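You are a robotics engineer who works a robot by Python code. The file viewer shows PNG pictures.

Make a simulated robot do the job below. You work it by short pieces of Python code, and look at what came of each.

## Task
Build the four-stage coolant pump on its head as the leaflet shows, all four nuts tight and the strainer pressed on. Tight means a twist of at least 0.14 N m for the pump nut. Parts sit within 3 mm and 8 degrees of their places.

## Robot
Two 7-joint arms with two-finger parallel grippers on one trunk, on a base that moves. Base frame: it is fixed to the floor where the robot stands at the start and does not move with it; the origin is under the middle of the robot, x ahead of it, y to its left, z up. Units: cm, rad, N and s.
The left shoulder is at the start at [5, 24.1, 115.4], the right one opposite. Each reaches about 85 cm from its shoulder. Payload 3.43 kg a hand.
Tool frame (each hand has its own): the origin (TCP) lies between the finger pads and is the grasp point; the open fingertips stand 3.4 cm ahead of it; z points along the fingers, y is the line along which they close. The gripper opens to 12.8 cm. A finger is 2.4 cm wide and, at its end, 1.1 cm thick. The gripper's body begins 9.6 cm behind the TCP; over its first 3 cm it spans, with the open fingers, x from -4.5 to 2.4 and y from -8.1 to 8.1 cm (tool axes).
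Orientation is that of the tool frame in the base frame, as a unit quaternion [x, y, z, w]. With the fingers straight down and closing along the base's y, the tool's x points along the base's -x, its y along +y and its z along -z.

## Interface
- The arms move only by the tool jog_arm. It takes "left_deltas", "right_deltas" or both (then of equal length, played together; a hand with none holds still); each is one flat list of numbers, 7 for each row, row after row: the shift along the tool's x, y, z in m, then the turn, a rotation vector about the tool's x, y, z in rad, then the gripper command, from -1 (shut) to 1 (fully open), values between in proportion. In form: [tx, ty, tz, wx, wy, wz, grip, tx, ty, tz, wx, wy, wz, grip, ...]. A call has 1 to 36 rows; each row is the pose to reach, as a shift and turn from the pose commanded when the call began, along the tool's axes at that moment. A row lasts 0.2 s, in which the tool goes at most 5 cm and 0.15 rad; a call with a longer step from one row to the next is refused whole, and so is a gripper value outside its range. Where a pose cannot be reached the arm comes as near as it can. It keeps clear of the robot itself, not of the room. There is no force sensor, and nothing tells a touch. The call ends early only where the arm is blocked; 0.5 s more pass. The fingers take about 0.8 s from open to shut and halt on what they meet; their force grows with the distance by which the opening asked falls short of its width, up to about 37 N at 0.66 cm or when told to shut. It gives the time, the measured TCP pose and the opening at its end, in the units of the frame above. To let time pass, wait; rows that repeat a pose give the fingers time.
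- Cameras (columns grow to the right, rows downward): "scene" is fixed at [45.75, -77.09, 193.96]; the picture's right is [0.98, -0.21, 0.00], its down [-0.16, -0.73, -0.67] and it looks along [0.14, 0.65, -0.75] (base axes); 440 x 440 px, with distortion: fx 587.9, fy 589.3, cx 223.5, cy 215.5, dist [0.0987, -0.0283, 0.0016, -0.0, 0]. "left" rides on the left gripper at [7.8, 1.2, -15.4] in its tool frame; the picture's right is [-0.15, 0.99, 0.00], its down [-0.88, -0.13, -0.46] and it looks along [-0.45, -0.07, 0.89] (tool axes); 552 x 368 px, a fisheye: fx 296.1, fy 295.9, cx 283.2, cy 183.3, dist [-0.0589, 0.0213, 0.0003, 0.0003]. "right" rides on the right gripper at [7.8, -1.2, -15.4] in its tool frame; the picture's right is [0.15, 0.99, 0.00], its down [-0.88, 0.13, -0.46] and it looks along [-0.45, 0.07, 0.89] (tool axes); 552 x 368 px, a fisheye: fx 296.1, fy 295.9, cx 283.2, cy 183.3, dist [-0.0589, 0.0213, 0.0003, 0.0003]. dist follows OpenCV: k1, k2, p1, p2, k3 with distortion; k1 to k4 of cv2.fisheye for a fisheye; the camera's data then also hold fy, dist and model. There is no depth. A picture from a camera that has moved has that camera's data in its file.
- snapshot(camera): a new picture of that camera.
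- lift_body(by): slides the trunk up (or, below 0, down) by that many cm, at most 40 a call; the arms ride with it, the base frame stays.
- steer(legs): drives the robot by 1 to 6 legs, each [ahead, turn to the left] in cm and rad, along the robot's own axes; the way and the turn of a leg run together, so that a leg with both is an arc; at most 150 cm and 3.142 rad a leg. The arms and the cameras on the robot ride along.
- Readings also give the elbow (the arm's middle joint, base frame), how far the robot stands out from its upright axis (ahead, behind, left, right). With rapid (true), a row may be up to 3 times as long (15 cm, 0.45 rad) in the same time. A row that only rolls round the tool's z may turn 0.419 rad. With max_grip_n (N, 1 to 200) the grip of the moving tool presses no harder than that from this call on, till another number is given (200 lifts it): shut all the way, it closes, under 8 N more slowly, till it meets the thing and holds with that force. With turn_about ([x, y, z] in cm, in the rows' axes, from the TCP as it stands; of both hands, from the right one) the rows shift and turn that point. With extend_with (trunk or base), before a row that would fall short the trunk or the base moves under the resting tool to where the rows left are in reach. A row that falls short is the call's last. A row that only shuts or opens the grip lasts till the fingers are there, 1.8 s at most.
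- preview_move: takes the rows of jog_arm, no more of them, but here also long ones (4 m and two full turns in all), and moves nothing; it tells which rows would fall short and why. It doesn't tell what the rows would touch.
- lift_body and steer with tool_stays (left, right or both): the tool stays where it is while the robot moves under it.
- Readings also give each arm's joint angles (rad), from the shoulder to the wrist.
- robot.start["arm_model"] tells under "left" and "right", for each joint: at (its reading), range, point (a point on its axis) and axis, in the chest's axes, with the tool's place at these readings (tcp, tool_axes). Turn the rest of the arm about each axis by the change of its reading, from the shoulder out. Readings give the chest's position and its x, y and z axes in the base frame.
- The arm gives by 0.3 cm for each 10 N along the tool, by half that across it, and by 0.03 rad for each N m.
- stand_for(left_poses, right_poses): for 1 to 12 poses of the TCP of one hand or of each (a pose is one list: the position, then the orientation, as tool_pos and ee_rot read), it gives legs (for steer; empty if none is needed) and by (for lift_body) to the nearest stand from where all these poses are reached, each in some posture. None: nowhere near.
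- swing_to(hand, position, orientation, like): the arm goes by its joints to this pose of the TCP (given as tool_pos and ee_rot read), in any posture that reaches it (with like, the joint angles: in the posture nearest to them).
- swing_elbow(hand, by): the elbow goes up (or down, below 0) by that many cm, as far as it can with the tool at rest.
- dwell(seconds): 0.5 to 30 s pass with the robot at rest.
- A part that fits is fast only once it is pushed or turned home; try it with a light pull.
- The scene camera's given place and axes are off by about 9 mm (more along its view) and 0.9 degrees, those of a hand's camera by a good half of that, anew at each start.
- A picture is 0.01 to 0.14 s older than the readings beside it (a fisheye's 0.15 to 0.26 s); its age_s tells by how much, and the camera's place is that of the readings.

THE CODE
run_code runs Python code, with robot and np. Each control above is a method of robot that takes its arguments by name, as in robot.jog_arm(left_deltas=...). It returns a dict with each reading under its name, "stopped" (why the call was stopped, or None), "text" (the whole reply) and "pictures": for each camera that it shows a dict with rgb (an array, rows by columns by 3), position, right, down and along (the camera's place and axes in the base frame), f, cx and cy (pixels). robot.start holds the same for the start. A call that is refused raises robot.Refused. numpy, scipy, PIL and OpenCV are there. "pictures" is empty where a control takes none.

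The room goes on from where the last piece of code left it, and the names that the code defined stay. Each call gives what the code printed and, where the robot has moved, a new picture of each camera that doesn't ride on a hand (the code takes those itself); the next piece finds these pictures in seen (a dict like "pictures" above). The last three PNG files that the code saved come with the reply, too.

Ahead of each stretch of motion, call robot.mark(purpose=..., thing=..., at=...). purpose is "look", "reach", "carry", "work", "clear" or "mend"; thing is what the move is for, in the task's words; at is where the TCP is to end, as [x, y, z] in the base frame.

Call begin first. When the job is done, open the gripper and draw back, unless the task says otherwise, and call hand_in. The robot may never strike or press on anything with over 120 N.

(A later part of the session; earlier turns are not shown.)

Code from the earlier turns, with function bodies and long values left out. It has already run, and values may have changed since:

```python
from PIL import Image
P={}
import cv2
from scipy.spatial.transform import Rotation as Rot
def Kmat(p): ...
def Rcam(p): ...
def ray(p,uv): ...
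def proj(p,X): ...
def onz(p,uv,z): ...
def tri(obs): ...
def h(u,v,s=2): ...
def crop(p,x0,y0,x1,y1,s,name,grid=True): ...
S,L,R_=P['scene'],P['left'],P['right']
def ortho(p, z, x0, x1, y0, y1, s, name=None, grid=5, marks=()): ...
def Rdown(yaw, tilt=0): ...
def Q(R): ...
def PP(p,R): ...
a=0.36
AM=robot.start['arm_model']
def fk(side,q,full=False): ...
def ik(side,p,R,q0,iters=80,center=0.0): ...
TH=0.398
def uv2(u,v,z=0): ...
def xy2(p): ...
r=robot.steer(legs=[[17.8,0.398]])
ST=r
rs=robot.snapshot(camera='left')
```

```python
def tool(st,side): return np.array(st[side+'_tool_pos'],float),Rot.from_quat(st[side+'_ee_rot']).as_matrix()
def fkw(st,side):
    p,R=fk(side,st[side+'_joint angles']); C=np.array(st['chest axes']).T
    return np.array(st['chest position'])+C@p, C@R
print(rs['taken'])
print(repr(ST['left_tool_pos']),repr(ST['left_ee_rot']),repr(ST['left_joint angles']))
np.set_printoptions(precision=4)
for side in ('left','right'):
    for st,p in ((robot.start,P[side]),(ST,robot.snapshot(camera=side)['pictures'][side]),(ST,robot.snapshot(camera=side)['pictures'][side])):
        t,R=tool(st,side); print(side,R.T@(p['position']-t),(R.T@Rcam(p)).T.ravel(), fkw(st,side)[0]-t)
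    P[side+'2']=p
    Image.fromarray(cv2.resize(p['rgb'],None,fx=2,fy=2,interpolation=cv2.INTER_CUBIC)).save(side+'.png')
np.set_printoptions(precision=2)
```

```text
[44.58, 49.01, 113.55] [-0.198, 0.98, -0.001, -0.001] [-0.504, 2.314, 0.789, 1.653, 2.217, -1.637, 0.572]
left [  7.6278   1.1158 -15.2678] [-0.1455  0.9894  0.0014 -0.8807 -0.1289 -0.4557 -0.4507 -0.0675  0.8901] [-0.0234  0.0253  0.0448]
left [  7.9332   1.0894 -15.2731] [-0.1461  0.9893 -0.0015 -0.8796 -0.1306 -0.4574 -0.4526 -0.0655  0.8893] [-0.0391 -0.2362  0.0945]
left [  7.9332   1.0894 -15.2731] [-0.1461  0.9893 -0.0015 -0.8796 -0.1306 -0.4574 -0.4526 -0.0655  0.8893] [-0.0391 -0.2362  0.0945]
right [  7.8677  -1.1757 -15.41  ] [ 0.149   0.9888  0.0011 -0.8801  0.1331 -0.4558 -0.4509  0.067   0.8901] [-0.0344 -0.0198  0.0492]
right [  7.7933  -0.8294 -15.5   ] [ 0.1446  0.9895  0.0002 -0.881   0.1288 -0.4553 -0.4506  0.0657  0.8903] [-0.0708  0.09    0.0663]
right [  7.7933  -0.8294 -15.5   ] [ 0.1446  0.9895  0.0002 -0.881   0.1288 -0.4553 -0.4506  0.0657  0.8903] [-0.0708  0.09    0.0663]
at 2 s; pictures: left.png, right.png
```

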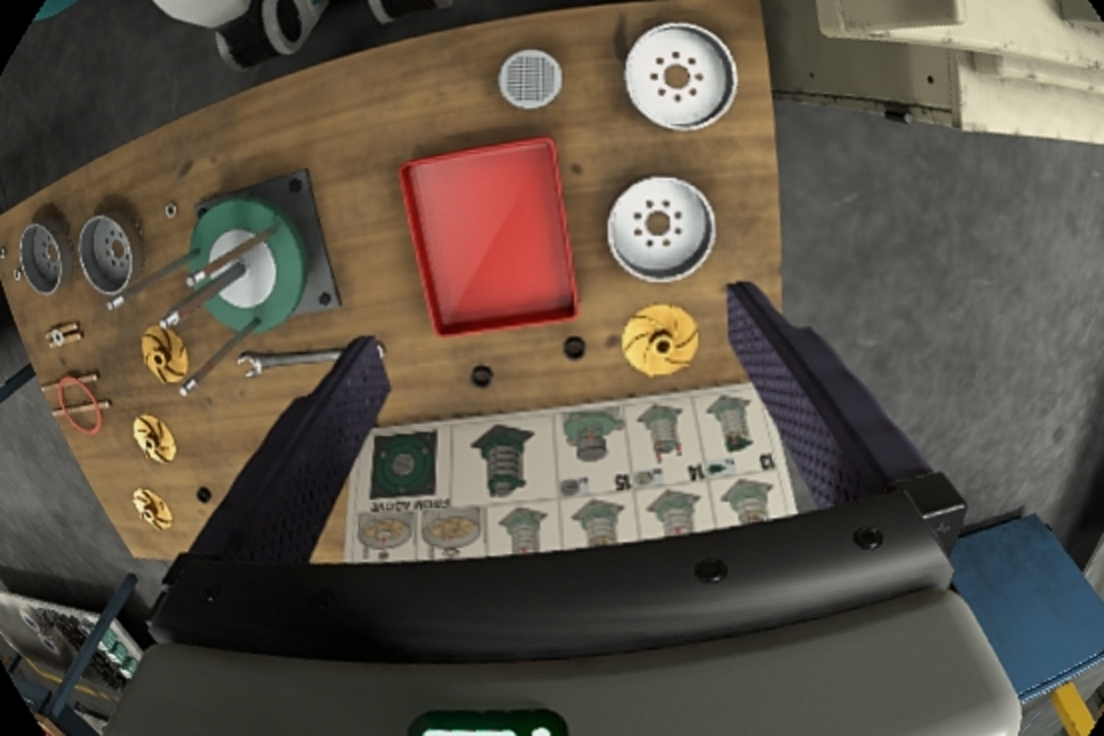

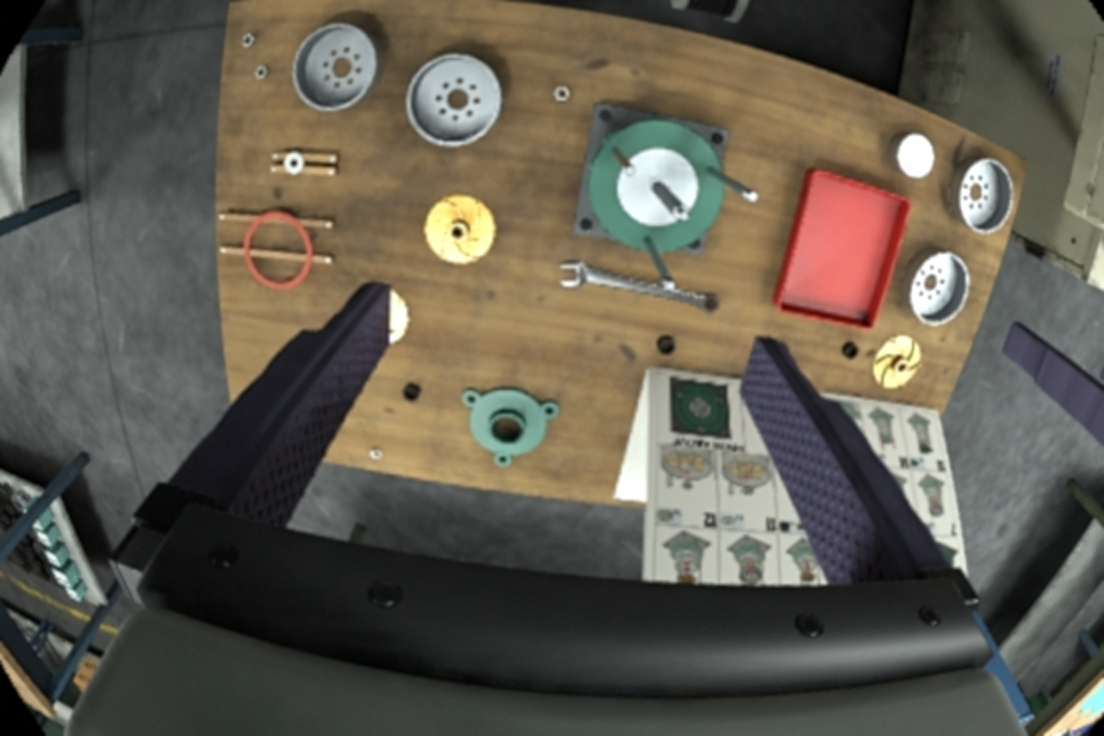

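```python
from scipy.spatial.transform import Slerp
RW=Rot.from_euler('z',TH).as_matrix()   # W(bench) -> base
def toW(p,R): return RW.T@np.array(p,float),RW.T@R
def meas(st,side):
    p1,R1=tool(st,side); p2,R2=fkw(st,side)
    return toW((p1+p2)/2,Rot.from_matrix([R1,R2]).mean().as_matrix())
def mount0(side):
    s=1 if side=='left' else -1
    al=np.array([-0.4512,-0.0667*s,0.8899]); al/=np.linalg.norm(al)
    rt=np.array([-0.1463*s,0.9892,0]); rt-=al*(al@rt); rt/=np.linalg.norm(rt)
    return np.array([7.8,1.16*s,-15.4]),np.array([rt,np.cross(al,rt),al]).T
CAL={'left':np.zeros(6),'right':np.zeros(6)}
def mount(side,c=None):
    c=CAL[side] if c is None else c; t,R=mount0(side)
    return t+c[:3],Rot.from_rotvec(c[3:]).as_matrix()@R
def setcam(p,c=None,T=None):
    t,R=mount(p['side'],c); tp,tR=p['T'] if T is None else T
    Rc=tR@R; return dict(p,position=tp+tR@t,right=Rc[:,0],down=Rc[:,1],along=Rc[:,2])
def mkpic(p,side,st,T=None):
    q=dict(p); q['side']=side; q['raw']=toW(p['position'],Rcam(p)); q['T']=meas(st,side) if T is None else T
    q['open']=st[side+'_opening']; q['st']={k:v for k,v in st.items() if k not in('pictures','text','arm_model')}
    return setcam(q)
PICS=[mkpic(P['left'],'left',robot.start),mkpic(P['right'],'right',robot.start),mkpic(P['left2'],'left',ST),mkpic(P['right2'],'right',ST)]
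def sceneW(p):
    t,R=toW(p['position'],Rcam(p)); return dict(p,position=t,right=R[:,0],down=R[:,1],along=R[:,2])
def snap(side,name=None,s=2):
    p=robot.snapshot(camera=side)['pictures'][side]
    if side=='scene': q=sceneW(p)
    else:
        q=mkpic(p,side,ST); q['cmd']=(CMD[side][0].copy(),CMD[side][1].copy()); q['id']=len(PICS); PICS.append(q)
    if name: Image.fromarray(cv2.resize(p['rgb'],None,fx=s,fy=s,interpolation=cv2.INTER_CUBIC)).save(name)
    return q
CMD={s:meas(ST,s) for s in('left','right')}; GR={'left':12.8,'right':12.8}
LOG=[]
def g2c(o): return float(np.clip(o/6.4-1,-1,1))
def plan(side,wps,v=22.,w=.68,acc=45.,blend=4.,vend=None,start=None):
    """wps: list of (p,R,opening[,speed]); None keeps the value. Returns list of (p,R,opening), 0.2 s apart."""
    p0,R0,g0=(CMD[side][0],CMD[side][1],GR[side]) if start is None else start
    Ps=[np.array(p0)];Rs=[R0];Gs=[g0];Vs=[]
    for wp in wps:
        Ps.append(Ps[-1] if wp[0] is None else np.array(wp[0],float)); Rs.append(Rs[-1] if wp[1] is None else wp[1]); Gs.append(Gs[-1] if wp[2] is None else wp[2]); Vs.append(wp[3] if len(wp)>3 else v)
    n=len(wps); Ps=np.array(Ps); sl=Slerp(np.arange(n+1),Rot.from_matrix(Rs))
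    Ls=np.maximum(np.linalg.norm(np.diff(Ps,axis=0),axis=1),1e-6)
    s=np.linspace(0,n,n*150+1); X=np.array([np.interp(s,np.arange(n+1),Ps[:,k]) for k in range(3)]).T
    for i in range(1,n):
        b=min(blend,.5*Ls[i-1],.5*Ls[i]); a0=i-b/Ls[i-1]; a1=i+b/Ls[i]
        A=Ps[i]+(Ps[i-1]-Ps[i])*b/Ls[i-1]; B=Ps[i]+(Ps[i+1]-Ps[i])*b/Ls[i]
        m=(s>a0)&(s<a1); t=np.interp(s[m],[a0,i,a1],[0,.5,1])[:,None]
        X[m]=(1-t)**2*A+2*t*(1-t)*Ps[i]+t**2*B
    Rr=sl(s); dr=(Rr[:-1].inv()*Rr[1:]).magnitude(); dx=np.linalg.norm(np.diff(X,axis=0),axis=1)
    seg=np.minimum(((s[:-1]+s[1:])/2).astype(int),n-1); vs=np.array(Vs)[seg]
    ds=np.maximum(np.maximum(dx,dr*vs/w),1e-6); vv=np.r_[0,np.minimum(vs[:-1],vs[1:]),0.]
    for i in range(1,len(vv)): vv[i]=min(vv[i],np.sqrt(vv[i-1]**2+2*acc*ds[i-1]))
    for i in range(len(vv)-2,-1,-1): vv[i]=min(vv[i],np.sqrt(vv[i+1]**2+2*acc*ds[i]))
    T=np.r_[0,np.cumsum(2*ds/(vv[:-1]+vv[1:]))]; N=max(1,int(np.ceil(T[-1]/.2)))
    sk=np.clip(np.interp(np.arange(1,N+1)/N*T[-1],T,s),0,n); sk[-1]=n
    return [(np.array([np.interp(k,s,X[:,j]) for j in range(3)]),sl(k).as_matrix(),float(np.interp(k,np.arange(n+1),Gs))) for k in sk]
def rows(side,seq):
    p0,R0=CMD[side]; out=[]
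    for p,R,g in seq: out+=list(R0.T@(p-p0)/100)+list(Rot.from_matrix(R0.T@R).as_rotvec())+[g2c(g)]
    return [float(x) for x in out]
def report(side):
    p,R=meas(ST,side); e=p-CMD[side][0]
    print(f"{side}: at {p} err {e} rot {Rot.from_matrix(R@CMD[side][1].T).as_rotvec()*1000} mrad open {ST[side+'_opening']} q {np.array(ST[side+'_joint angles'])} chest z {ST['chest position'][2]}")
def run(left=None,right=None,quiet=False,**kw):
    global ST
    seqs={s:list(q) for s,q in(('left',left),('right',right)) if q}
    N=max(len(q) for q in seqs.values())
    for q in seqs.values(): q+=[q[-1]]*(N-len(q))
    for k in range(0,N,36):
        r=robot.jog_arm(**{s+'_deltas':rows(s,q[k:k+36]) for s,q in seqs.items()},**kw); ST=r
        for s,q in seqs.items():
            e=q[k:k+36][-1]; CMD[s]=(e[0].copy(),e[1].copy()); GR[s]=e[2]; LOG.append((s,CMD[s],{a:b for a,b in r.items() if a not in('pictures',)}))
        extra=[l for l in r['text'].split('\n') if not l.startswith(('t:','left_','right_','trunk travel','robot x','stands out','chest '))]
        if extra: print('EXTRA',extra)
        if r['stopped']:
            print('STOPPED',r['stopped']); [report(s) for s in seqs]; return False
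    if not quiet: [report(s) for s in seqs]
    return True
def prev(**seqs):
    kw={}
    for s,q in seqs.items():
        if len(q)>36: q=[q[int(i)] for i in np.linspace(0,len(q)-1,36)]
        kw[s+'_deltas']=q
    N=max(len(q) for q in kw.values())
    kw={k:rows(k.split('_')[0],list(q)+[q[-1]]*(N-len(q))) for k,q in kw.items()}
    print(robot.preview_move(**kw)['text'])
def mark(purpose,thing,at): robot.mark(purpose=purpose,thing=thing,at=[float(x) for x in RW@np.array(at,float)])
def hold(side,g,n=1): return [(CMD[side][0],CMD[side][1],g)]*n
L1,R1,L2,R2=PICS; SW=sceneW(S)
for n,o in {'shaft':[(L1,h(456,447)),(R1,h(862,397)),(L2,h(167,321)),(R2,h(681,214))],
 'rodfar':[(L1,h(499,505)),(L2,h(186,390)),(R2,h(670,286))],
 'rodleft':[(R1,h(903,368)),(L2,h(192,282)),(R2,h(753,196))],
 'rodright':[(L1,h(382,450)),(L2,h(113,304)),(R2,h(629,170))],
 'nutA':[(L1,h(359,333)),(R1,h(704,284)),(L2,h(171,210)),(R2,h(562,93))],
 'trayc':[(L1,h(742,143)),(R1,h(995,248)),(L2,h(551,141)),(R2,h(909,201))],
 'knot':[(L1,h(769,162)),(L2,h(577,169))],
 'gask':[(R1,h(496,481)),(L2,h(81,404)),(R2,h(278,250))],
 'washer':[(R1,h(485,413)),(L2,h(57,337)),(R2,h(294,163))]}.items(): print(n,*tri(o))
sl_=plan('left',[((80.5,20.5,102),Rdown(0,.62),None)])
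print(CMD,len(sl_)); prev(left=sl_)
ortho(R2,80.3,42,100,-52,12,16,'a.png')
```

```text
shaft [60.27 -0.96 97.58] [array([ 4.3, -0. ]), array([-1. ,  0.6]), array([-2.3, -1.1]), array([-0., -1.])]
rodfar [65.51 -1.04 98.24] [array([4.3, 0.8]), array([-1.9, -0.8]), array([-1.5, -1.7])]
rodleft [58.05  3.58 98.17] [array([1.4, 0.2]), array([ 0.2, -1.2]), array([-2.1,  0.3])]
rodright [57.76 -5.42 98.11] [array([3.7, 0.8]), array([-1.7, -1.4]), array([-1.2, -0.9])]
nutA [ 53.29 -11.02  80.8 ] [array([2.5, 0.4]), array([0.7, 0.3]), array([-1. , -1.8]), array([-1.9, -0.4])]
trayc [55.62 26.9  82.83] [array([4.7, 0.5]), array([0.3, 1.2]), array([-1.6, -2.6]), array([-2. , -1.7])]
knot [59.18 28.79 77.72] [array([0. , 0.8]), array([ 0.3, -0.7])]
gask [ 72.93 -40.24  79.97] [array([ 0.4, -0. ]), array([ 0. , -0.6]), array([-0.6,  0.6])]
washer [ 62.76 -38.1   80.63] [array([0.7, 0.5]), array([ 0.2, -1.2]), array([-1.1,  0.6])]
{'left': (array([ 60.03,  27.8 , 113.6 ]), array([[-1., -0., -0.],
       [-0.,  1., -0.],
       [ 0., -0., -1.]])), 'right': (array([ 60.75,  -9.09, 123.12]), array([[-1.,  0.,  0.],
       [ 0.,  1.,  0.],
       [-0.,  0., -1.]]))} 9
every row is in reach
at 2 s; pictures: scene, a.png
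```

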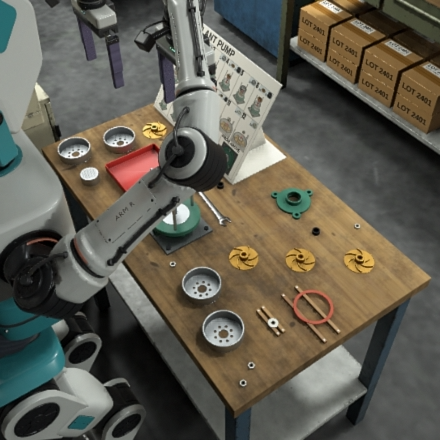

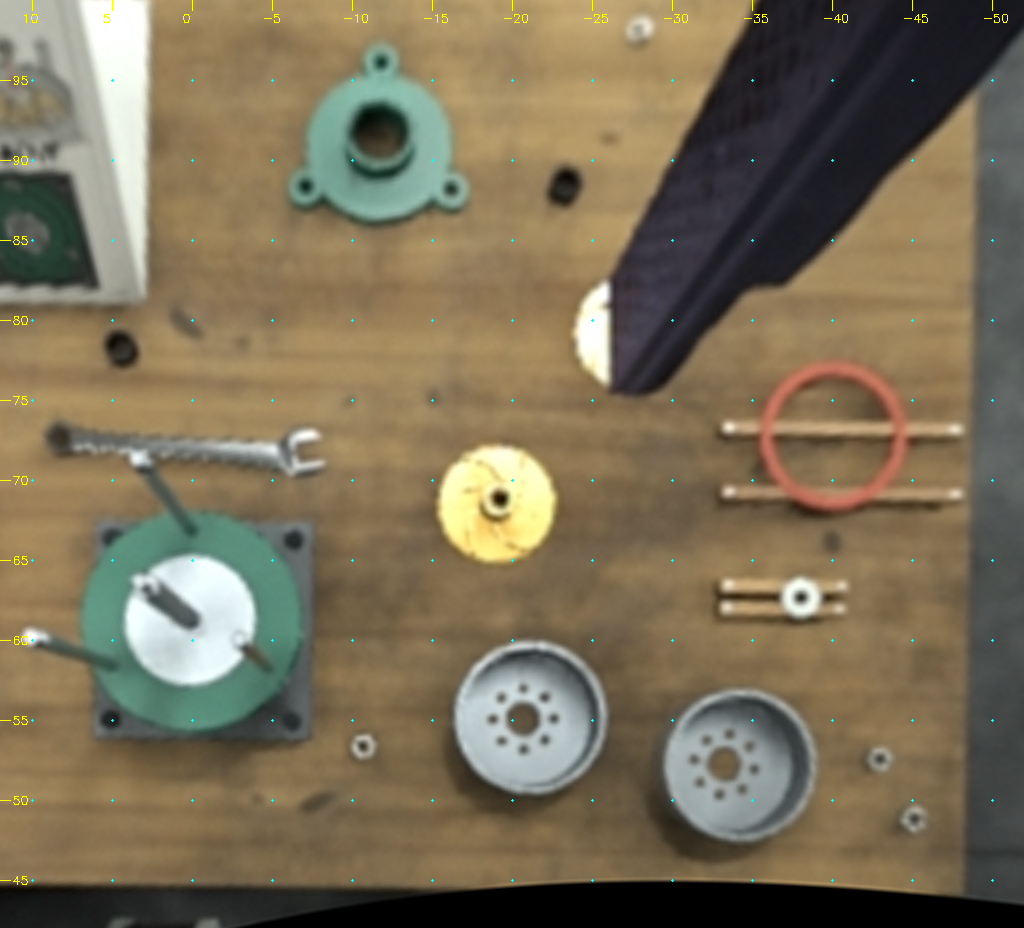

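```python
for yw in (1.571,-1.571):
    q=np.array(ST['right_joint angles'])
    C=np.array(ST['chest axes']).T
    def chest(p,R): 
        C=np.array(ST['chest axes']).T
        return C.T@(RW@np.array(p,float)-np.array(ST['chest position'])),C.T@RW@R
    for p,R,g in plan('right',[((72.6,-40,94),Rdown(yw),None),((72.6,-40,84),None,None)]): q,e1,e2=ik('right',*chest(p,R),q)
    print(yw,q,e1,e2)
sr=plan('right',[((72.6,-40,95),Rdown(1.571),11.5)])
prev(left=sl_,right=sr)
```

```text
1.571 [ 1.43  0.83 -1.6   1.2   1.53 -1.42 -1.2 ] 4.0189048800716815e-05 1.0890820604599018e-06
-1.571 [ 1.58  0.81 -1.87  1.2   1.69 -1.31  1.94] 4.2580787499478905e-05 1.21997097382936e-06
every row is in reach
at 2 s; pictures: scene
```

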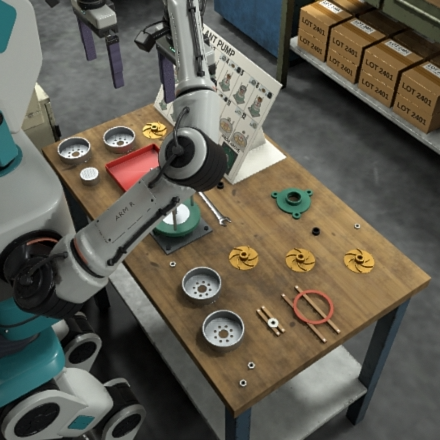

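```python
mark('look','the leaflet',(80.5,20.5,102))
run(left=sl_)
import time
p=snap('left')
Image.fromarray(cv2.resize(p['rgb'][::-1,::-1],None,fx=3,fy=3,interpolation=cv2.INTER_CUBIC)).save('a.png')
```

```text
EXTRA ["left joints allow a turn about the tool's z of: [4.014, -1.92]"]
left: at [ 80.54  20.52 102.03] err [0.04 0.02 0.03] rot [ 0.98 -0.97 -1.72] mrad open 12.82 q [-0.9   2.54  0.76  1.62  1.58 -0.79  0.99] chest z 115.39
at 4 s; pictures: scene, a.png
```

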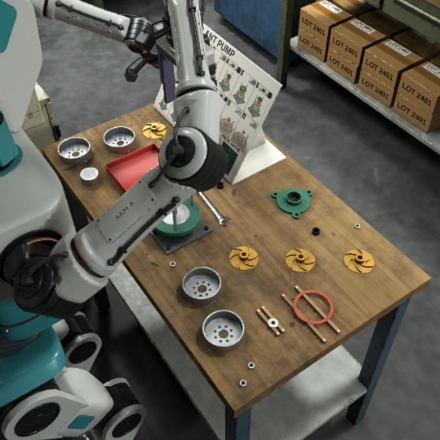

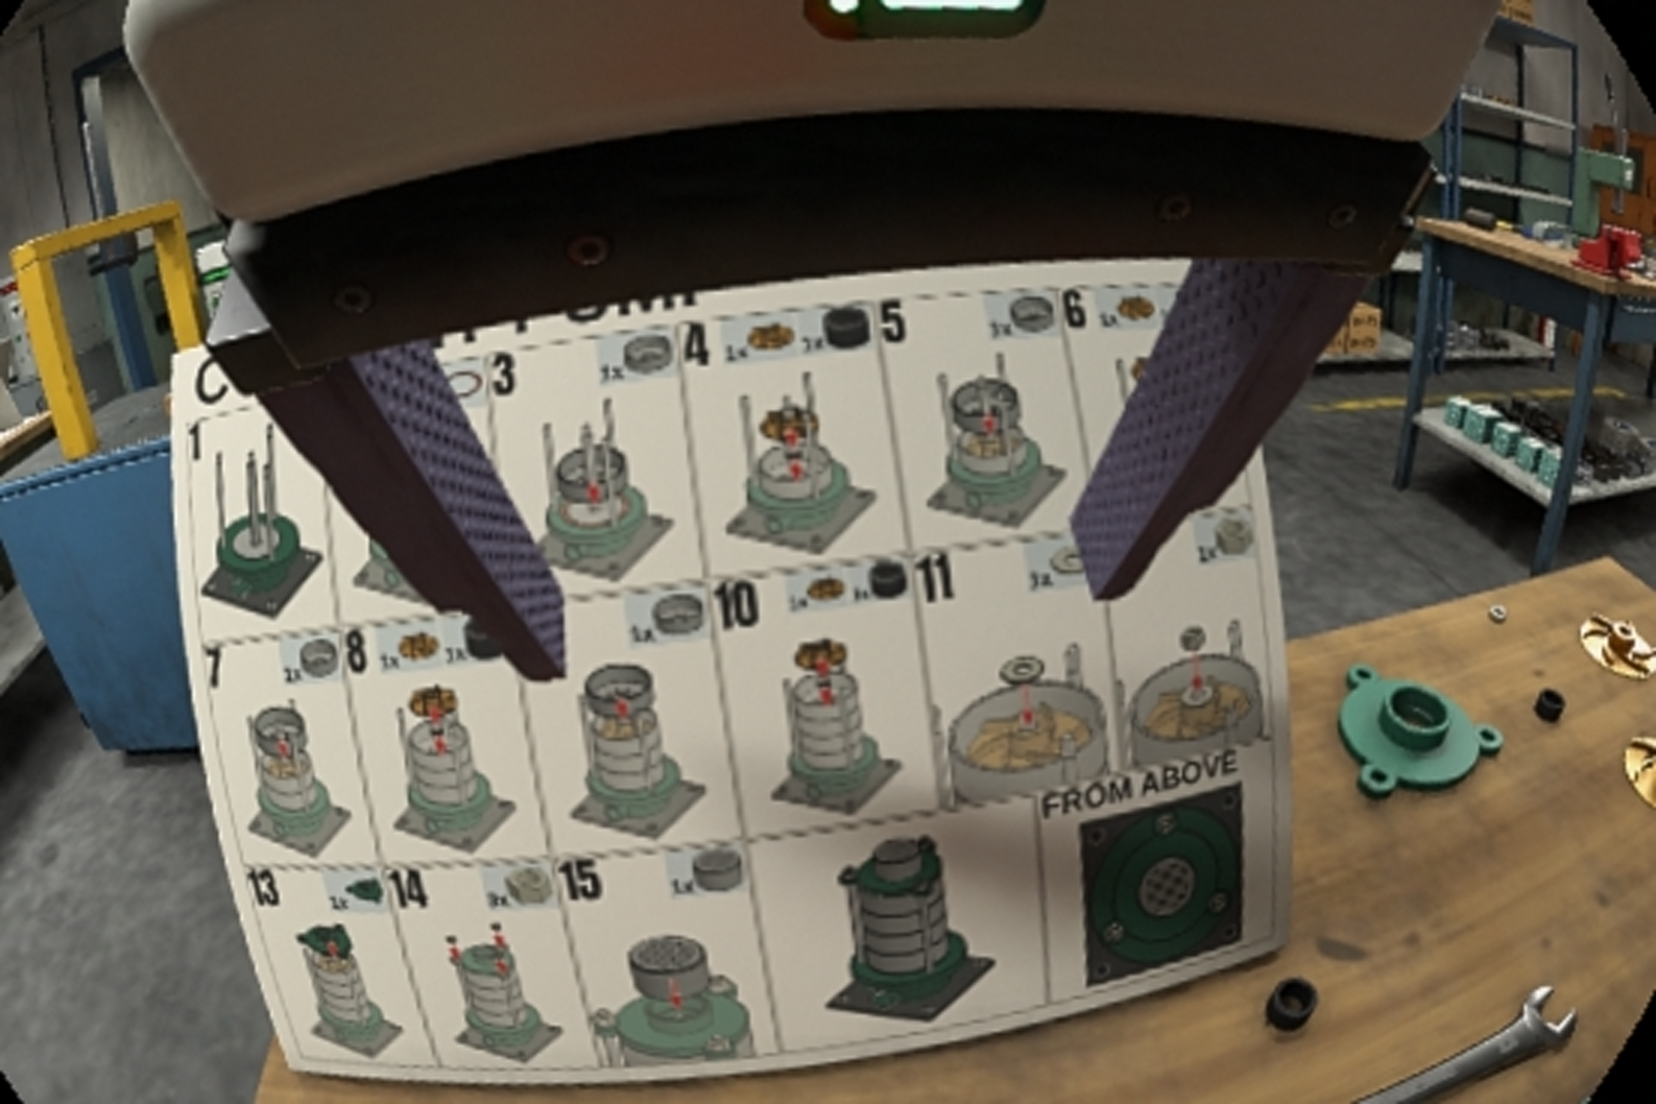

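```python
ims=[robot.snapshot(camera='left')['pictures']['left']['rgb'].astype(float) for i in range(5)]
print(np.abs(ims[0]-ims[1]).mean())
av=np.mean(ims,0)[::-1,::-1]
def z(x0,y0,x1,y1,s): return np.clip(cv2.resize(av[y0:y1,x0:x1],None,fx=s,fy=s,interpolation=cv2.INTER_LANCZOS4)*1.25,0,255).astype(np.uint8)
Image.fromarray(z(170,95,365,195,7)).save('a.png');Image.fromarray(z(235,165,430,280,7)).save('b.png');Image.fromarray(z(80,250,425,362,4.5)).save('c.png')
```

```text
6.409600792900651
at 4 s; pictures: a.png, b.png, c.png
```

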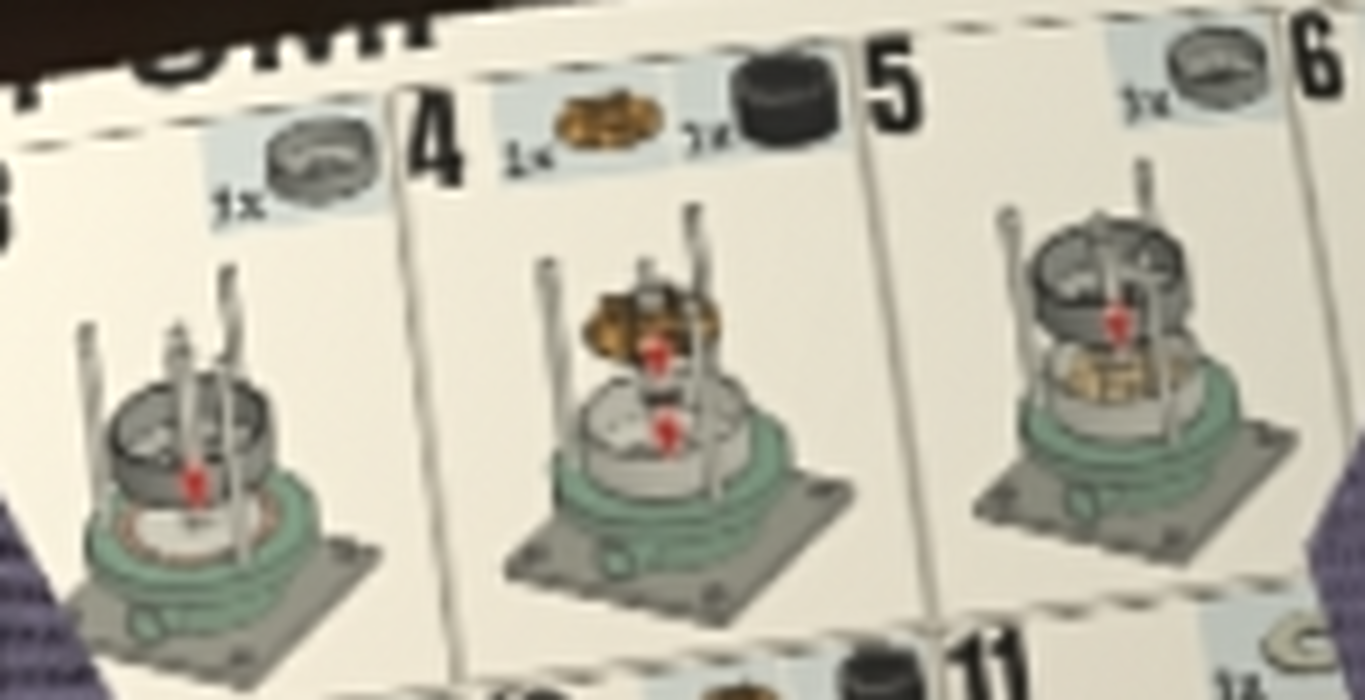

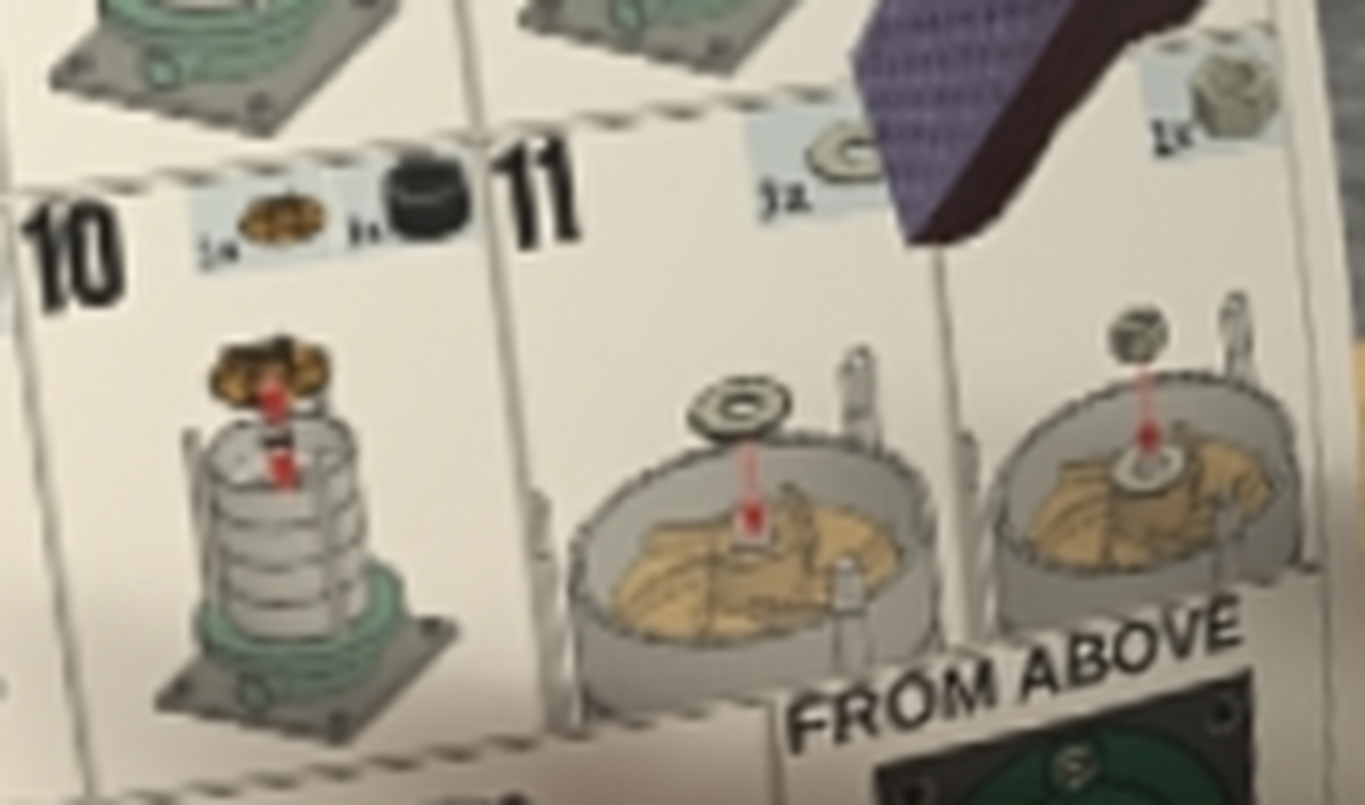

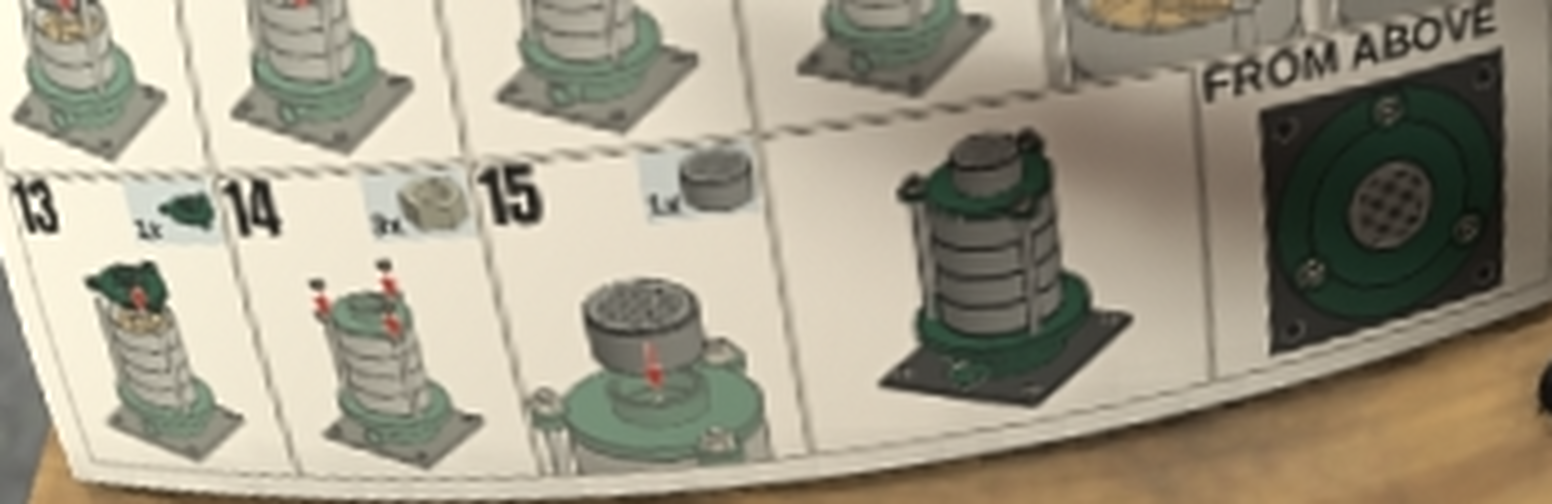

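```python
def snap(side,name=None,s=2,n=4):
    ps=[robot.snapshot(camera=side)['pictures'][side] for i in range(n)]
    p=dict(ps[-1]); p['rgb']=np.round(np.mean([a['rgb'].astype(float) for a in (ps[1:] if n>2 else ps)],0)).astype(np.uint8)
    if side=='scene': q=sceneW(p)
    else:
        q=mkpic(p,side,ST); q['cmd']=(CMD[side][0].copy(),CMD[side][1].copy()); q['id']=len(PICS); PICS.append(q)
    if name: Image.fromarray(cv2.resize(p['rgb'],None,fx=s,fy=s,interpolation=cv2.INTER_CUBIC)).save(name)
    return q
print(onz(PICS[2],[h(662,229),h(681,76)],83.3))
sr=plan('right',[((72.6,-40,94),Rdown(1.571),11.5)])
sl_=plan('left',[((64.8,35,97),Rdown(0),11.5)])
mark('reach','the gasket (right hand) and the first chamber (left hand)',(72.6,-40,94))
run(left=sl_,right=sr)
pl=snap('left','a.png'); pr=snap('right','b.png'); print(pl['id'],pr['id'])
```

```text
[[64.23 34.79 83.3 ]
 [52.02 37.69 83.3 ]]
EXTRA ["left joints allow a turn about the tool's z of: [3.491, -2.793]", "right joints allow a turn about the tool's z of: [4.189, -1.745]"]
left: at [64.8  34.95 97.  ] err [ 0.   -0.05 -0.  ] rot [ 3.3   0.88 -2.06] mrad open 11.51 q [-0.83  2.19  0.69  1.6   1.97 -1.33  0.42] chest z 115.35
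right: at [ 72.58 -39.94  93.87] err [-0.02  0.06 -0.13] rot [-0.14  1.04 -2.9 ] mrad open 11.49 q [ 1.71  0.84 -1.74  1.24  1.68 -1.54 -1.18] chest z 115.35
5 6
at 7 s; pictures: scene, a.png, b.png
```

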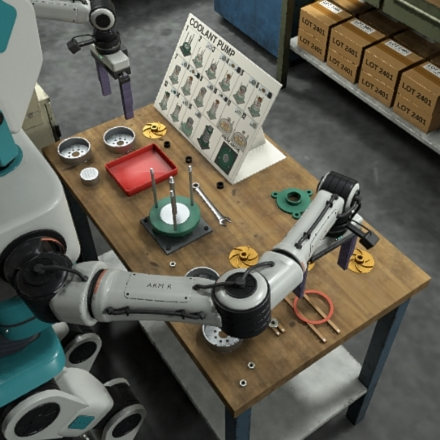

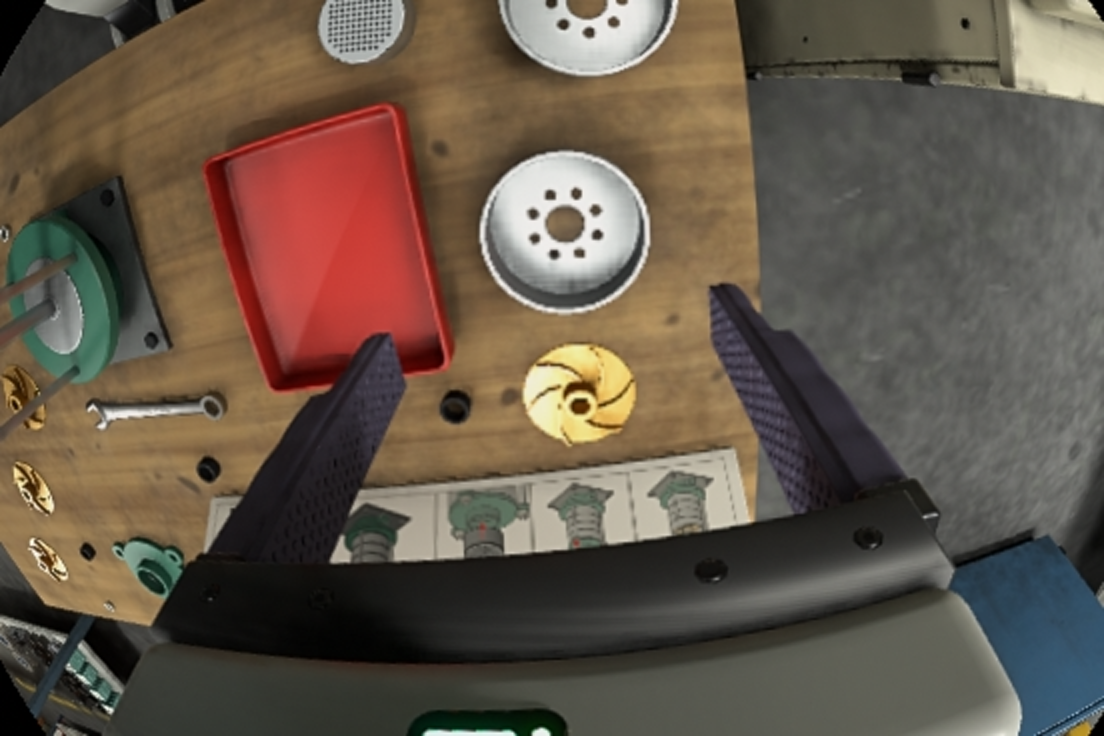

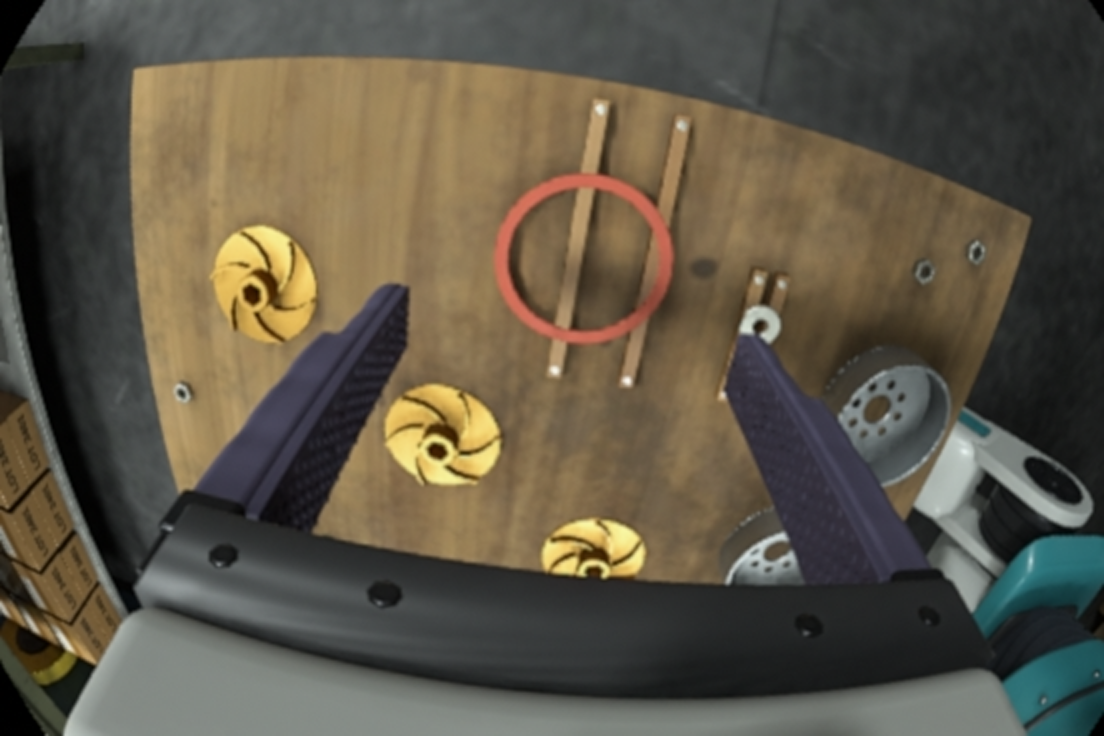

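```python
def side_by(ims,name,ax=1):
    H=max(i.shape[1-ax] for i in ims)
    ims=[np.pad(i,((0,H-i.shape[0]),(0,4),(0,0)) if ax==1 else ((0,4),(0,H-i.shape[1]),(0,0))) for i in ims]
    im=np.concatenate(ims,ax)
    if name: Image.fromarray(im).save(name)
    return im
side_by([ortho(PICS[i],80.0,42,100,-52,-12,13) for i in (1,3,6)],'a.png')
crop(pr,160,130,400,215,6,'b.png');crop(pl,160,130,400,215,6,'c.png')
```

```text
at 7 s; pictures: a.png, b.png, c.png
```

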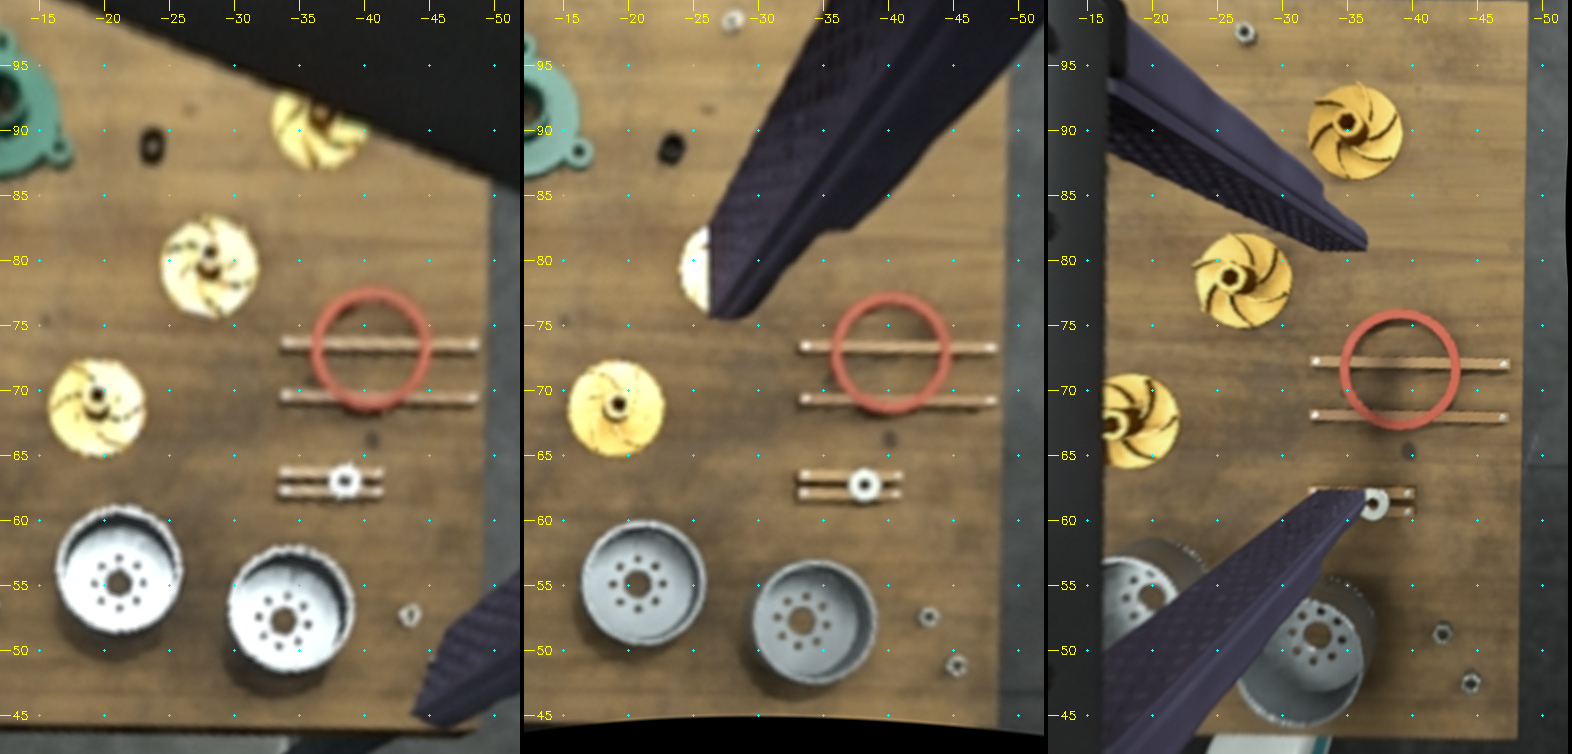

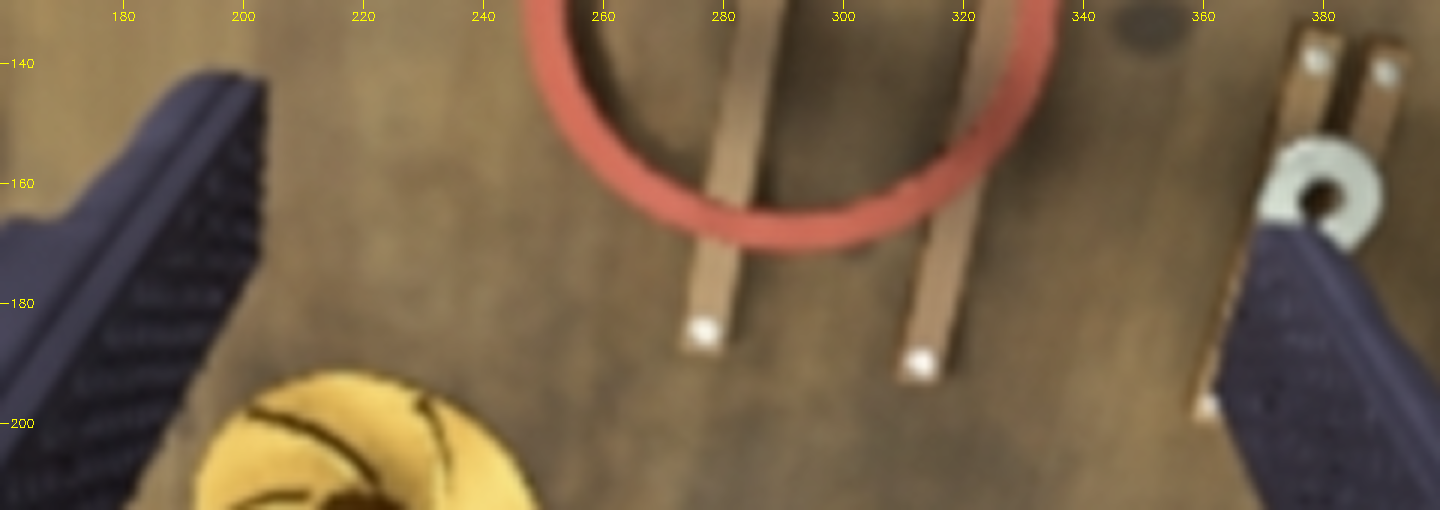

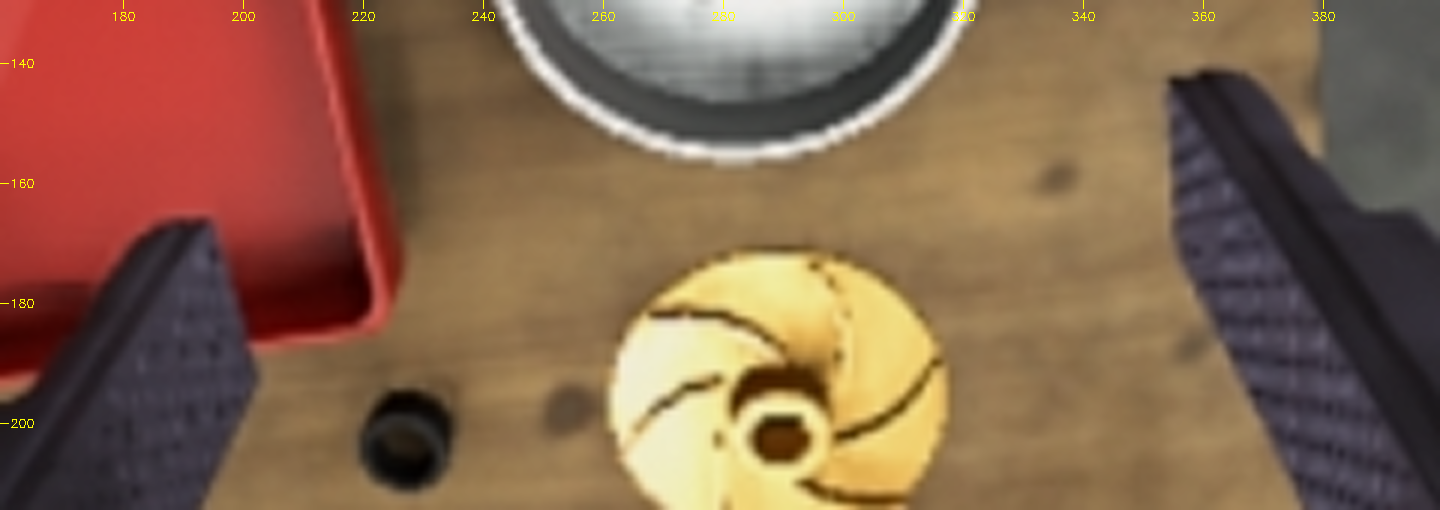

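```python
def gmask(p):
    """True where the own gripper hides the view (rough model)."""
    if 'gm' in p: return p['gm']
    t,R=p['T']; m=np.zeros(p['rgb'].shape[:2],np.uint8); o=p['open']/2
    for sg in(-1,1):
        pts=[[x*xx,sg*(o+y),z] for z,xx,th in((3.7,1.55,1.4),(0,1.6,2.6),(-4,1.7,3.2),(-9.6,1.8,3.6)) for x in(-1,1) for y in(-.4,th)]
        uv=proj(p,t+np.array(pts)@R.T); cv2.fillConvexPoly(m,cv2.convexHull(uv.astype(np.int32)),1)
    ys=np.linspace(-8.5,8.5,30); uv=proj(p,t+np.c_[np.full(30,2.6),ys,np.full(30,-9.2)]@R.T)
    cv2.fillPoly(m,[np.r_[uv,[[552,uv[-1,1]],[552,368],[0,368],[0,uv[0,1]]]].astype(np.int32)],1)
    p['gm']=m>0; return p['gm']
def patch(p,X,r,s=20,ch=None):
    n=int(round(r*s)); g=np.arange(-n,n+1)/s; A,B=np.meshgrid(-g,-g,indexing='ij')
    uv=proj(p,np.c_[X[0]+A.ravel(),X[1]+B.ravel(),np.full(A.size,X[2])]).reshape(A.shape+(2,)).astype(np.float32)
    return cv2.remap(p['rgb'],uv[...,0],uv[...,1],cv2.INTER_CUBIC),uv
def vis(p,X,r):
    a=np.linspace(0,6.28,16); uv=proj(p,np.r_[[X],np.array(X)+np.c_[r*np.cos(a),r*np.sin(a),0*a]])
    if (uv<3).any() or (uv[:,0]>548).any() or (uv[:,1]>364).any(): return False
    if np.hypot(*(uv[0]-[283,183]))>270: return False
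    return not gmask(p)[uv[:,1].astype(int),uv[:,0].astype(int)].any()
def res(p,X):
    uv=proj(p,[X,np.add(X,[.1,0,0]),np.add(X,[0,.1,0])]); return np.linalg.svd((uv[1:]-uv[0])*10)[1][-1]
def match(X,r,pics,search=1.6,minres=2.8,thr=.7):
    c=[p for p in pics if vis(p,X,r) and res(p,X)>minres]
    if len(c)<2: return [],[]
    c.sort(key=lambda p:-res(p,X)); ref=c[0]; out=[(ref['id'],proj(ref,X)[0],1.)]; ims=[patch(ref,X,r)[0]]
    T=patch(ref,X,r+1)[0].astype(np.float32).mean(2)
    for p in c[1:]:
        sg=20*.7*np.sqrt(max(1/res(p,X)**2-1/res(ref,X)**2,1e-4))
        Tb=cv2.GaussianBlur(T,(0,0),sg)[20:-20,20:-20]; I=patch(p,X,r+search)[0].astype(np.float32).mean(2)
        C=cv2.matchTemplate(I,np.ascontiguousarray(Tb),cv2.TM_CCOEFF_NORMED); i,j=np.unravel_index(C.argmax(),C.shape)
        if C[i,j]<thr or i in(0,C.shape[0]-1) or j in(0,C.shape[1]-1): continue
        di=.5*(C[i-1,j]-C[i+1,j])/(C[i-1,j]-2*C[i,j]+C[i+1,j]); dj=.5*(C[i,j-1]-C[i,j+1])/(C[i,j-1]-2*C[i,j]+C[i,j+1])
        Y=np.array(X)-np.array([i+di-(C.shape[0]-1)/2,j+dj-(C.shape[1]-1)/2,0])/20
        if not vis(p,Y,r): continue
        out.append((p['id'],proj(p,Y)[0],C[i,j])); ims.append(patch(p,Y,r)[0])
    return (out,ims) if len(out)>1 else ([],[])
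for i,p in enumerate(PICS): p['id']=i
ZT=80.2
def at(i,u,v,z): return onz(PICS[i],h(u,v),z)
FE={'s1':(at(6,600,108,81),.9),'s2':(at(6,682,123,81),.9),'s3':(at(6,554,370,81),.9),'s4':(at(6,627,380,81),.9),
'k1':(at(6,703,267,ZT),1.2),'n1':(at(6,924,271,80.8),1.),'n2':(at(6,976,251,80.8),1.),'n4':(at(6,182,392,80.8),1.),'n3':(at(3,562,93,80.8),1.),
'w':(at(3,294,163,81),1.3),'c1':(at(3,457,99,80.4),2.5),'c2':(at(3,342,67,80.4),2.5),'c3':(at(5,565,223,80.4),2.5),'c4':(at(2,676,76,80.4),2.5),
'k2':(at(5,439,148,ZT),1.1),'k3':(at(5,509,395,ZT),.9),'k4':(at(5,672,318,ZT),1.),'k5':(at(3,596,65,ZT),1.8),'k6':(at(3,628,353,ZT),1.6),'k7':(at(3,502,298,ZT),1.),
'b1':(at(3,605,116,81.2),1.),'b2':(at(3,718,137,81.2),1.),'b3':(at(3,587,224,81.2),1.),'b4':(at(2,324,299,81.2),1.),
'i1':(at(3,458,231,82.5),.9),'i2':(at(6,437,450,82.5),.9),'i3':(at(6,252,294,82.5),.9),'i4':(at(5,580,405,82.5),.9),
'e1':(at(3,471,398,81.2),.9),'e2':(at(3,551,410,81.2),.9),'e3':(at(3,503,460,81.2),.9),'st':(at(2,530,78,82.4),2.),
'sp1':(at(5,455,407,81),1.3),'sp2':(at(2,481,376,81),1.3),'sp3':(at(3,666,344,81),1.3),'sp4':(at(3,412,391,81),1.3),'wr':(at(3,570,274,80.6),1.6)}
def matchall(search=1.6,show='a.png',pics=None):
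    O={};rowsim=[]
    for n,(X,r) in FE.items():
        o,ims=match(X,r,pics or PICS,search)
        if o:
            O[n]=o; ims=[cv2.resize(i,(56,56)) for i in ims]
            for im,a in zip(ims,o): cv2.putText(im,f'{a[0]}',(1,10),0,.35,(255,255,0),1)
            cv2.putText(ims[0],n,(1,52),0,.4,(0,255,255),1); rowsim.append(side_by(ims,None))
    k=(len(rowsim)+2)//3
    if show: side_by([side_by(rowsim[i:i+k],None,0) for i in range(0,len(rowsim),k)],show)
    return O
OBS=matchall()
```

```text
at 7 s; pictures: a.png
```

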